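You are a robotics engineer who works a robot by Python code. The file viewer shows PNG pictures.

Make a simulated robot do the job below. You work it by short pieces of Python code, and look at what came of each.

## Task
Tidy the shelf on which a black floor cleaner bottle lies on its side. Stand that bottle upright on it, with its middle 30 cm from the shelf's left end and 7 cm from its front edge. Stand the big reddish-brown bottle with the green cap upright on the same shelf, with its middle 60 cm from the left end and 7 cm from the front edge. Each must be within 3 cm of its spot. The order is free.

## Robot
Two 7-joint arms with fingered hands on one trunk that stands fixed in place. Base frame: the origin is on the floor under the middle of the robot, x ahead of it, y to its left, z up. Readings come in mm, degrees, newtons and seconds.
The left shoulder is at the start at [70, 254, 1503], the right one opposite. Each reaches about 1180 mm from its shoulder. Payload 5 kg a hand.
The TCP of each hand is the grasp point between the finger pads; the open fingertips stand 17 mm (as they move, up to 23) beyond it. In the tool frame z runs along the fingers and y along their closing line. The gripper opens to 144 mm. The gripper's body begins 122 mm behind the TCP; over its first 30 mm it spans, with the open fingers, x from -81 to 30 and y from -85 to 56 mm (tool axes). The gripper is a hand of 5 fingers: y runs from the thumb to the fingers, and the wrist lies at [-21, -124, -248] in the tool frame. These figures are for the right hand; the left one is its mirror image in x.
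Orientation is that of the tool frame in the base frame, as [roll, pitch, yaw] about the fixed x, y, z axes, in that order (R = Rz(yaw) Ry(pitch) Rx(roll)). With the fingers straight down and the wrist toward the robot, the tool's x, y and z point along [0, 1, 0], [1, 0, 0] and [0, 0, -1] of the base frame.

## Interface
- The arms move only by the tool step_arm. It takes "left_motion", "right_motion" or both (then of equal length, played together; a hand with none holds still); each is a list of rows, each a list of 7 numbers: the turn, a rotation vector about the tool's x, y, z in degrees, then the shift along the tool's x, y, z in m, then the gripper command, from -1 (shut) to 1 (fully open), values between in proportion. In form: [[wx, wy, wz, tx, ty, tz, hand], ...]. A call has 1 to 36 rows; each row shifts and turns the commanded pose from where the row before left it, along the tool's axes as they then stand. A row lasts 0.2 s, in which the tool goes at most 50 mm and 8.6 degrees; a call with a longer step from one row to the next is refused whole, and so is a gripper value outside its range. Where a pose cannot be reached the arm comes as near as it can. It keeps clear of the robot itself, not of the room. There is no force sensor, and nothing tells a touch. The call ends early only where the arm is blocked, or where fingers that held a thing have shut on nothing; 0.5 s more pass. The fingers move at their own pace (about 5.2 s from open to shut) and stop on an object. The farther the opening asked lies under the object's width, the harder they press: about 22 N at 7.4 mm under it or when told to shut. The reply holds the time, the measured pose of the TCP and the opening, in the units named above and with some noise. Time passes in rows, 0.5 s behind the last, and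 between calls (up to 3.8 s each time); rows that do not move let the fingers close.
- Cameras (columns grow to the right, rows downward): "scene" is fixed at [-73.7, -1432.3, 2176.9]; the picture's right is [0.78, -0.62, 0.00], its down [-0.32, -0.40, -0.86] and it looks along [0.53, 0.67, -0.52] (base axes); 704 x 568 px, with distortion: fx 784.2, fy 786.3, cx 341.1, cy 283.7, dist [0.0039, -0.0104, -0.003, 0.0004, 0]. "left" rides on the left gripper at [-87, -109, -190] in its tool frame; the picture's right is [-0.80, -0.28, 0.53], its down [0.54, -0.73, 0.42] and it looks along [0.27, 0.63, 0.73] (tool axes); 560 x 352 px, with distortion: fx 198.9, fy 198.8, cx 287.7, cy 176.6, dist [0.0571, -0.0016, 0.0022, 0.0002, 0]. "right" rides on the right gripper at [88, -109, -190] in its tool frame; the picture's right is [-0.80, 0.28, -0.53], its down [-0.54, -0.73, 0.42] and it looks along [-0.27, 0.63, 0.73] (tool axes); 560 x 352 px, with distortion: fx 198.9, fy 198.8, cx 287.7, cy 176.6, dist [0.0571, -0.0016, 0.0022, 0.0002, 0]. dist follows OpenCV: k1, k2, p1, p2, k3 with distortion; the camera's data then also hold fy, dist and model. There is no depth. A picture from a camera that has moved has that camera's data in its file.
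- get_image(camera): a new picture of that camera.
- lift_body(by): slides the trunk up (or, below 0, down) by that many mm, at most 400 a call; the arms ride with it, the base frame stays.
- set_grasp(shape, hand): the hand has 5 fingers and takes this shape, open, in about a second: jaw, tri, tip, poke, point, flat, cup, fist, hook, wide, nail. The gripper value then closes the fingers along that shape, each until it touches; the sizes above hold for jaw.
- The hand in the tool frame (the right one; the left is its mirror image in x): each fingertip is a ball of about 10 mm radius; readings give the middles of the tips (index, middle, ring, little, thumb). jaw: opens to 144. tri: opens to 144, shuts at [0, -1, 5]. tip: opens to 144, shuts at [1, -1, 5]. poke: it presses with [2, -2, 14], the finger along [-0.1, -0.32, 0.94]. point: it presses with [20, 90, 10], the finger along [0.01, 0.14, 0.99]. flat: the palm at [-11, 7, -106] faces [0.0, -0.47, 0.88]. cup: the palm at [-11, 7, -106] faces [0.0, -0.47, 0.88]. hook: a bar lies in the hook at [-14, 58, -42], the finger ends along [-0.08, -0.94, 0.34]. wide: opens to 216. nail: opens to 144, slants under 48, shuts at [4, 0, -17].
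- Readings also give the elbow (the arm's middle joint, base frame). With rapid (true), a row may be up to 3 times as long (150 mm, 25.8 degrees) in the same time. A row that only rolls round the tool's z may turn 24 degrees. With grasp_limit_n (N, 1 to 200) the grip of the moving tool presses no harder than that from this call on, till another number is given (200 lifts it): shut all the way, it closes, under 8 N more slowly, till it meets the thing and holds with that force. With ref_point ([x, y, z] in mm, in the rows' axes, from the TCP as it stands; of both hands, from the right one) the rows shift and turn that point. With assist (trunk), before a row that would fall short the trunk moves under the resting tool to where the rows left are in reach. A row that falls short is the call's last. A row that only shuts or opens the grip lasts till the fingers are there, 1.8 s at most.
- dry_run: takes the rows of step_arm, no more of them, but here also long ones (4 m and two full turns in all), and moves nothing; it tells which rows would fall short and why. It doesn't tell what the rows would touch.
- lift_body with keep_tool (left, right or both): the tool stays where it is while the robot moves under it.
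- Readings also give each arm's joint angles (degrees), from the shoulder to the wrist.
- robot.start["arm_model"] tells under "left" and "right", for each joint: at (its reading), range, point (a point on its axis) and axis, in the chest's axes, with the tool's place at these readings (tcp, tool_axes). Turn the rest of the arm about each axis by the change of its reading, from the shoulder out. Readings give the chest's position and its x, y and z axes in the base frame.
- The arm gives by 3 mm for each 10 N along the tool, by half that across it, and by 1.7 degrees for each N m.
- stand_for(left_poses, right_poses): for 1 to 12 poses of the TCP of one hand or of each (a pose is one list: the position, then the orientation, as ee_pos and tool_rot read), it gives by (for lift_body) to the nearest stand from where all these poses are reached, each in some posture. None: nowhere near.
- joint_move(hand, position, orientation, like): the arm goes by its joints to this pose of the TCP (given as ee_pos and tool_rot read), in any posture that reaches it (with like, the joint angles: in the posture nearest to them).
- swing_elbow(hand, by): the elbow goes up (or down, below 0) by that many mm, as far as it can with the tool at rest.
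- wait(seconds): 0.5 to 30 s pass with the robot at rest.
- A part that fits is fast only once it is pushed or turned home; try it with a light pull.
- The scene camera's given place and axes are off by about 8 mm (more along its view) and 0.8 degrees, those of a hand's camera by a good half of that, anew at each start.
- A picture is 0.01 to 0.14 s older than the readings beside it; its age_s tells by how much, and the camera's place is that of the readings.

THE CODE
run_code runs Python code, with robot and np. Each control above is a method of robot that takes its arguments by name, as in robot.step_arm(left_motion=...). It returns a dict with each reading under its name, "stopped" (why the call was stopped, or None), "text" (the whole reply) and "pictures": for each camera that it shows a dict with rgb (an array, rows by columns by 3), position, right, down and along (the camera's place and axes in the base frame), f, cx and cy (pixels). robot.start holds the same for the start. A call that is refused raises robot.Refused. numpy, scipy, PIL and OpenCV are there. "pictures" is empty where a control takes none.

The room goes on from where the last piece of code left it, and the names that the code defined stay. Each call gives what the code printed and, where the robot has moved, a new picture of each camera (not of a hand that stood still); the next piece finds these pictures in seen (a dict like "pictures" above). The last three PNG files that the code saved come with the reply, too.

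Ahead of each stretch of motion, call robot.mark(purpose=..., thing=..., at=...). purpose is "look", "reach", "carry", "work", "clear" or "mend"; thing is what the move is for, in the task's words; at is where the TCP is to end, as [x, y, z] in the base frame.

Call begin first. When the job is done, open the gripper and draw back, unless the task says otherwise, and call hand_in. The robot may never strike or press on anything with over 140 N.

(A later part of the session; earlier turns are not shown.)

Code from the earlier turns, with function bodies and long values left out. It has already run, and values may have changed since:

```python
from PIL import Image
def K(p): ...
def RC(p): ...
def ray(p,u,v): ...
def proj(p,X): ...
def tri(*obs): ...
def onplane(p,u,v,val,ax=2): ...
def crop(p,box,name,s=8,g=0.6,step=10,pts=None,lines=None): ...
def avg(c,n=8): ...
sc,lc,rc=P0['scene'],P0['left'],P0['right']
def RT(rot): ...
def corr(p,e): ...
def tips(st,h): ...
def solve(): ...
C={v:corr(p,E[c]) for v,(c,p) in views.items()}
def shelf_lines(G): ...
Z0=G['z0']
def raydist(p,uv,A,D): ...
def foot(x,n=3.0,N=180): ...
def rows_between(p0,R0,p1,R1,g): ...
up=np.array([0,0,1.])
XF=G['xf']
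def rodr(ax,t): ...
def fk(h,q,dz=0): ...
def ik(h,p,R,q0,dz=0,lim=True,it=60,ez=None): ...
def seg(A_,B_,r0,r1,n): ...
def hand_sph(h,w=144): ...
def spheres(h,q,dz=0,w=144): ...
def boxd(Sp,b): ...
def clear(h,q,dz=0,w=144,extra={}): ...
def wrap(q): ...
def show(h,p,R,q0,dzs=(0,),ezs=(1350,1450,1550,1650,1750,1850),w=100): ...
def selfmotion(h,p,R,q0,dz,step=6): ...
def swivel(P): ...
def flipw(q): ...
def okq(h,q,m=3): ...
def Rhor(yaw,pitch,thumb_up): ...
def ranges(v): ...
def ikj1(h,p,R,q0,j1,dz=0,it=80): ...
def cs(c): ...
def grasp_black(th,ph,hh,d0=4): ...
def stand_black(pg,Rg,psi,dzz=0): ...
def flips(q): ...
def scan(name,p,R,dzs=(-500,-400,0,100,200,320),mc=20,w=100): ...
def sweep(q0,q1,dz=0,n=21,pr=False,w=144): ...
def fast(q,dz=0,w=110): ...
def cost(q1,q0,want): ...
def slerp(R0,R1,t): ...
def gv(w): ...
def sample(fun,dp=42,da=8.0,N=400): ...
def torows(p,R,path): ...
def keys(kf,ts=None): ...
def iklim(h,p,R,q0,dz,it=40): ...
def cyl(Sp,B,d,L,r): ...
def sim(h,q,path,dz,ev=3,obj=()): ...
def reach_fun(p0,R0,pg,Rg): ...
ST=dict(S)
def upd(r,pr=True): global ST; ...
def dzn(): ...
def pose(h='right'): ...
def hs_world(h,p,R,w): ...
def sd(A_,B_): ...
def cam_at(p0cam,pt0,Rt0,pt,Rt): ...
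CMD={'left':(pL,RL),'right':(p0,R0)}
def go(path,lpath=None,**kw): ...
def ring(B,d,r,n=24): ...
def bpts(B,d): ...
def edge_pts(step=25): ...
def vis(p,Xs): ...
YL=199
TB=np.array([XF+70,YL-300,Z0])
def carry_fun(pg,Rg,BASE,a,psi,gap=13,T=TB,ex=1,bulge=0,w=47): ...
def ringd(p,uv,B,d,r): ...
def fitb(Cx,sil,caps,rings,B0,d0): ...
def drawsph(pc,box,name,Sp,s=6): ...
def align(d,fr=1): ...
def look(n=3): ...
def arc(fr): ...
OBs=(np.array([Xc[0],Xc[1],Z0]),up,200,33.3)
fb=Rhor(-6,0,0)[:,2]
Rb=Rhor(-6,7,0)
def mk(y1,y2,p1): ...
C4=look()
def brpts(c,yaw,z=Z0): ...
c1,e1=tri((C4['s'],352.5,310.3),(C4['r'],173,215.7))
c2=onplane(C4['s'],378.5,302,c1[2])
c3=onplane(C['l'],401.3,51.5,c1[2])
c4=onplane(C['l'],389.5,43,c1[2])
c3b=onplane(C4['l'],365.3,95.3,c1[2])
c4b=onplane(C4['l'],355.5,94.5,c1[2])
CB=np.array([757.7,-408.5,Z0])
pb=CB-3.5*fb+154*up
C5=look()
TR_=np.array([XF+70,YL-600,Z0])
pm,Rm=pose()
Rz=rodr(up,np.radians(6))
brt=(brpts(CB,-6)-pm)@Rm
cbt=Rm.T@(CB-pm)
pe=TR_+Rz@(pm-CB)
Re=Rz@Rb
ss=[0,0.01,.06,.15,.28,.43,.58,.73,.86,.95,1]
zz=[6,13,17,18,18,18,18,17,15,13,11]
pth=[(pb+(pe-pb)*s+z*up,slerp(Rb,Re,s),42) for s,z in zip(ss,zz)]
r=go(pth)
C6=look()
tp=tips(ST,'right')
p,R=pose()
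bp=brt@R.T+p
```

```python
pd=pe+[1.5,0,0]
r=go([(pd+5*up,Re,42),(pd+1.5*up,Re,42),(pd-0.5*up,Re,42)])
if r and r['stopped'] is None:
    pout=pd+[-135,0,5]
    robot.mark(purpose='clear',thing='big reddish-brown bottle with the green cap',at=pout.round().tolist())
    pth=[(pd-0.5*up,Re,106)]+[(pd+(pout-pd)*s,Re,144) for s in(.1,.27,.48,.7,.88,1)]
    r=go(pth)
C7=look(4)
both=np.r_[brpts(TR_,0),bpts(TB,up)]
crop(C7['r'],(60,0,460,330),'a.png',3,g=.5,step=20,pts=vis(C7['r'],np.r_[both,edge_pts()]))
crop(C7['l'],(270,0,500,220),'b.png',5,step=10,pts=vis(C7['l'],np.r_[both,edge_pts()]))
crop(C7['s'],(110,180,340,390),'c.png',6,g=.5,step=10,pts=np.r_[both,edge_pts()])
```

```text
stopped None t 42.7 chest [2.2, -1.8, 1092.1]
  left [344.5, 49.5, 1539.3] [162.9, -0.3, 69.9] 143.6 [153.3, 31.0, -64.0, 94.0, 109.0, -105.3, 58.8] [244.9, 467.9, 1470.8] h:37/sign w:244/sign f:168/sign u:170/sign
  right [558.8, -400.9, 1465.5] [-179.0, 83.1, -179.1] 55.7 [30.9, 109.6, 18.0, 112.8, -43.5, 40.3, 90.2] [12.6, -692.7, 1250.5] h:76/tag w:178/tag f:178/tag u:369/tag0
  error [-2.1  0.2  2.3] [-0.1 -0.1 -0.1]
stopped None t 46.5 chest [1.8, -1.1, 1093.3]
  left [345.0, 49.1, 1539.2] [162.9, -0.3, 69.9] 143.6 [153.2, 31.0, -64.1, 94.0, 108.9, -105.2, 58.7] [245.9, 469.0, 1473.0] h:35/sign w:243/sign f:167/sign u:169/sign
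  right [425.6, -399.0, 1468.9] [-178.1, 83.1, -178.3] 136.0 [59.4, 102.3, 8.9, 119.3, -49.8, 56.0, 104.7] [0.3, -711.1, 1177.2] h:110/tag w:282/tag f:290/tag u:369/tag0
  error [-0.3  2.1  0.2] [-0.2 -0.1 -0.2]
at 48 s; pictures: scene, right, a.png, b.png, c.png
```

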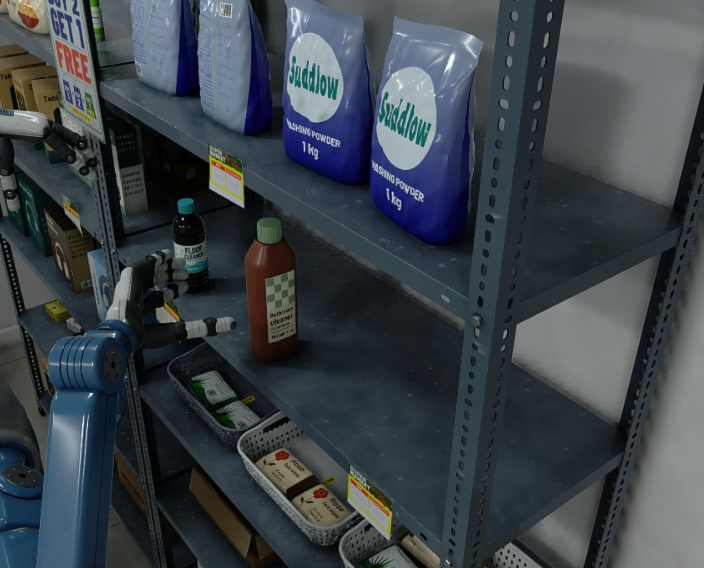

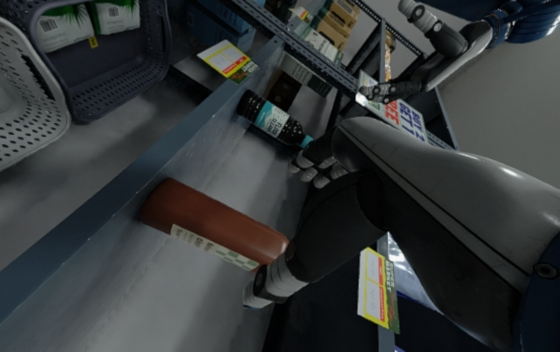

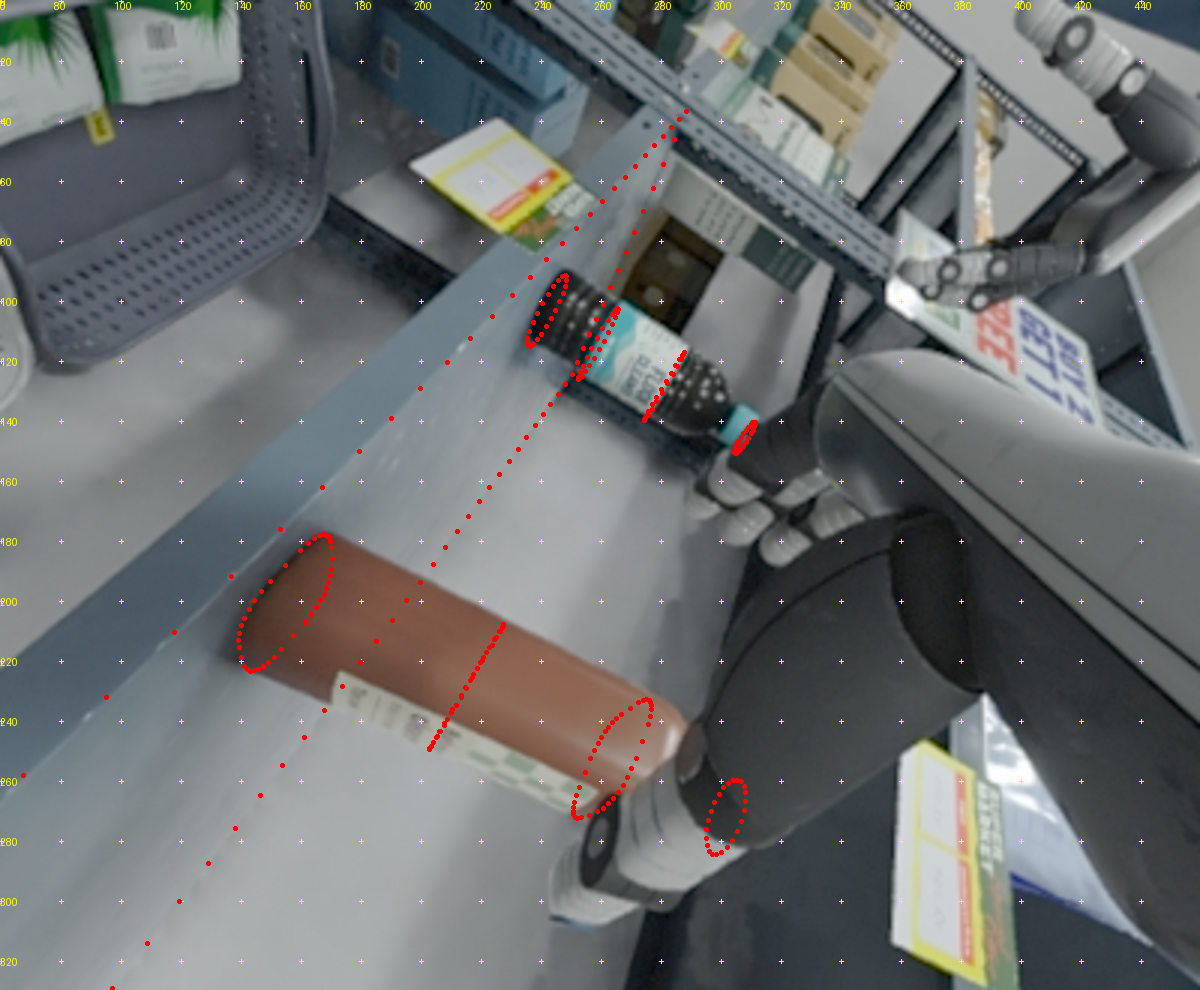

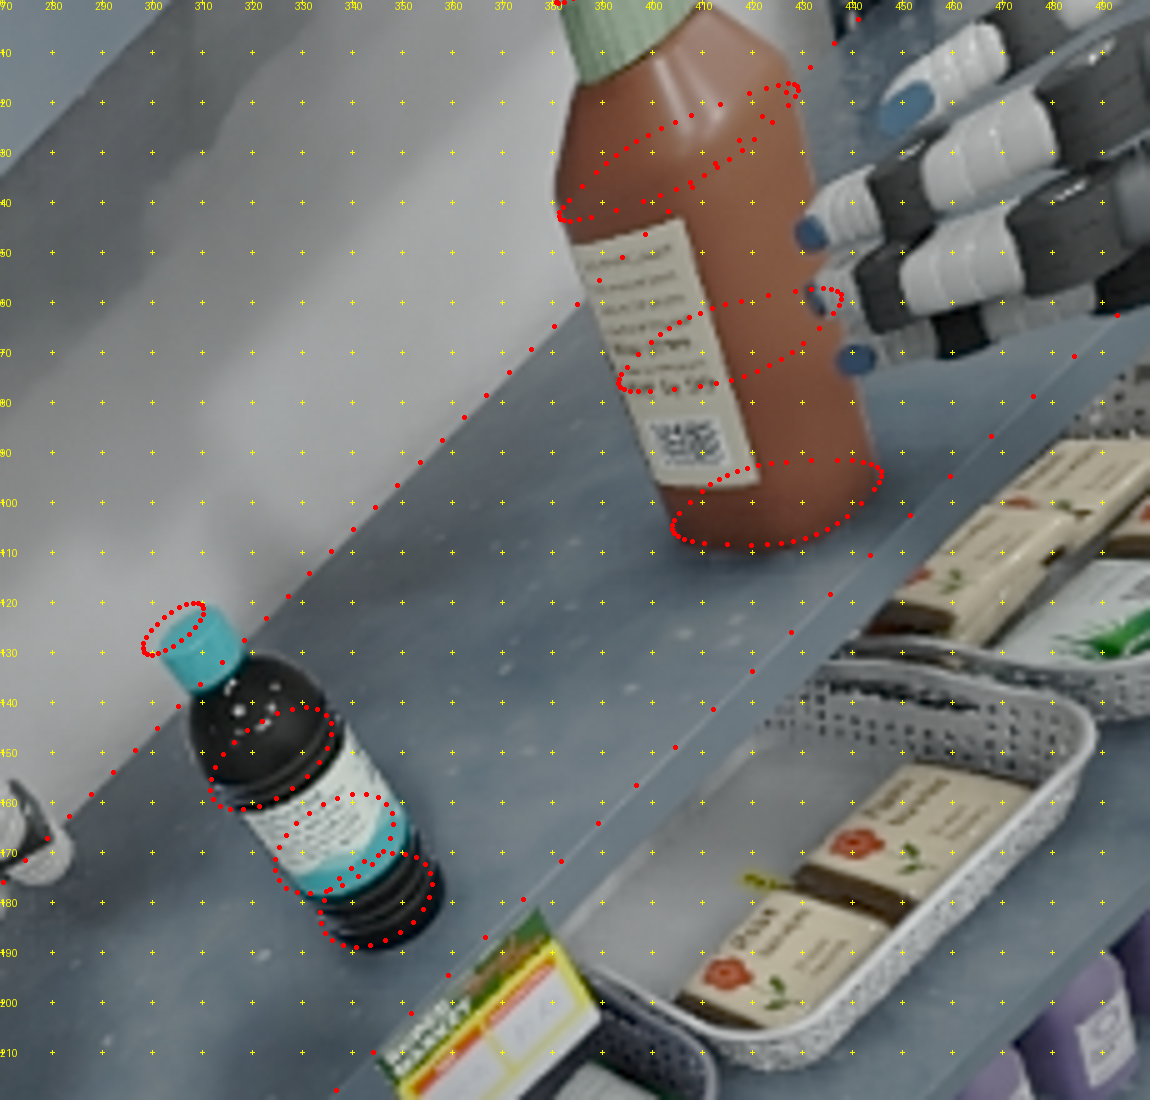

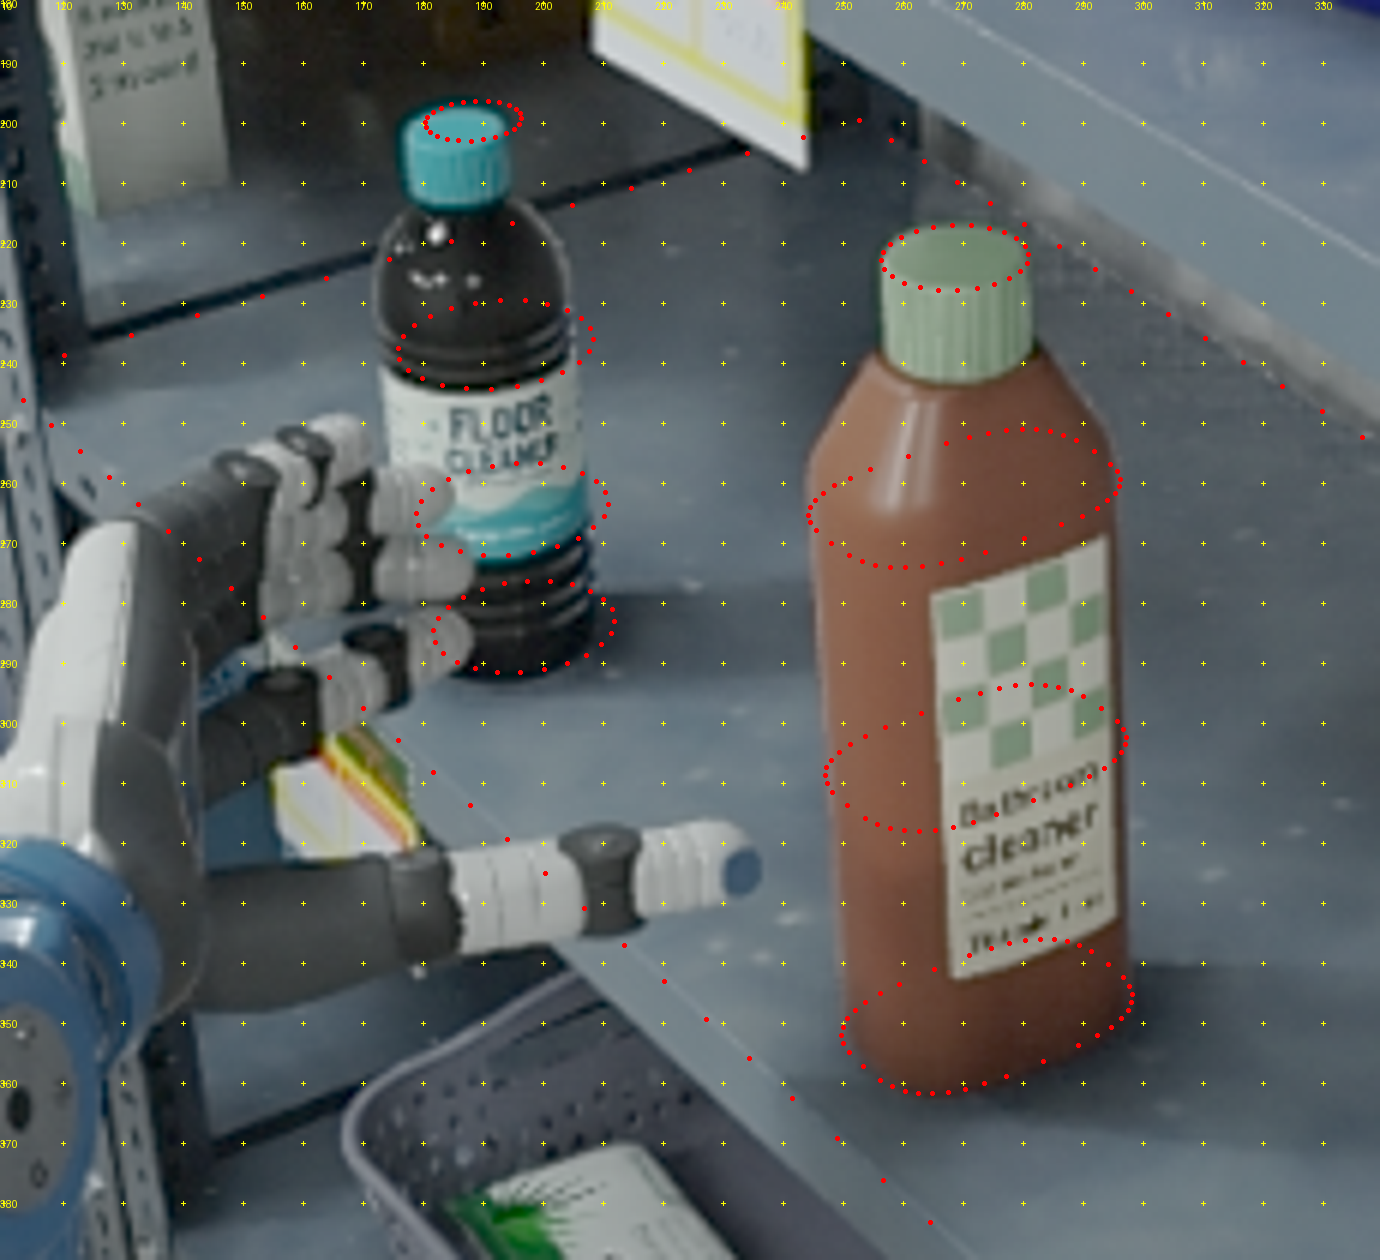

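```python
b=tri((C7['s'],185.3,201),(C7['l'],306.7,125.5))[0];br=onplane(C7['s'],268.7,222.2,1578)
for n,x in(('black',b),('brown',br)): print(n,'from left %.0f, from front %.0f'%(YL-x[1],x[0]-XF))
A0,A1=sc['rgb'],C7['s']['rgb'];d=np.clip(abs(A1*np.median(A0)/np.median(A1)-A0)*3,0,255)
Image.fromarray(np.hstack([A1,d]).astype(np.uint8)).save('a.png')
```

```text
black from left 302, from front 62
brown from left 600, from front 70
at 48 s; pictures: a.png
```

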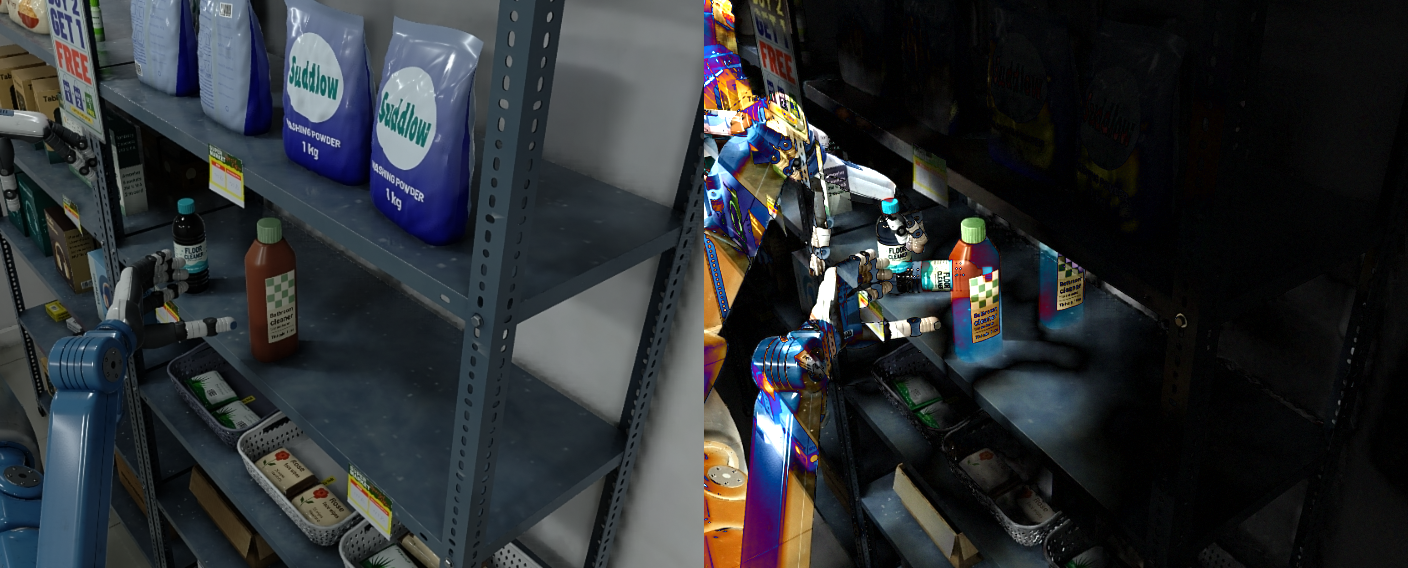

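Request:
hand_in()

```text
Handed in.
```

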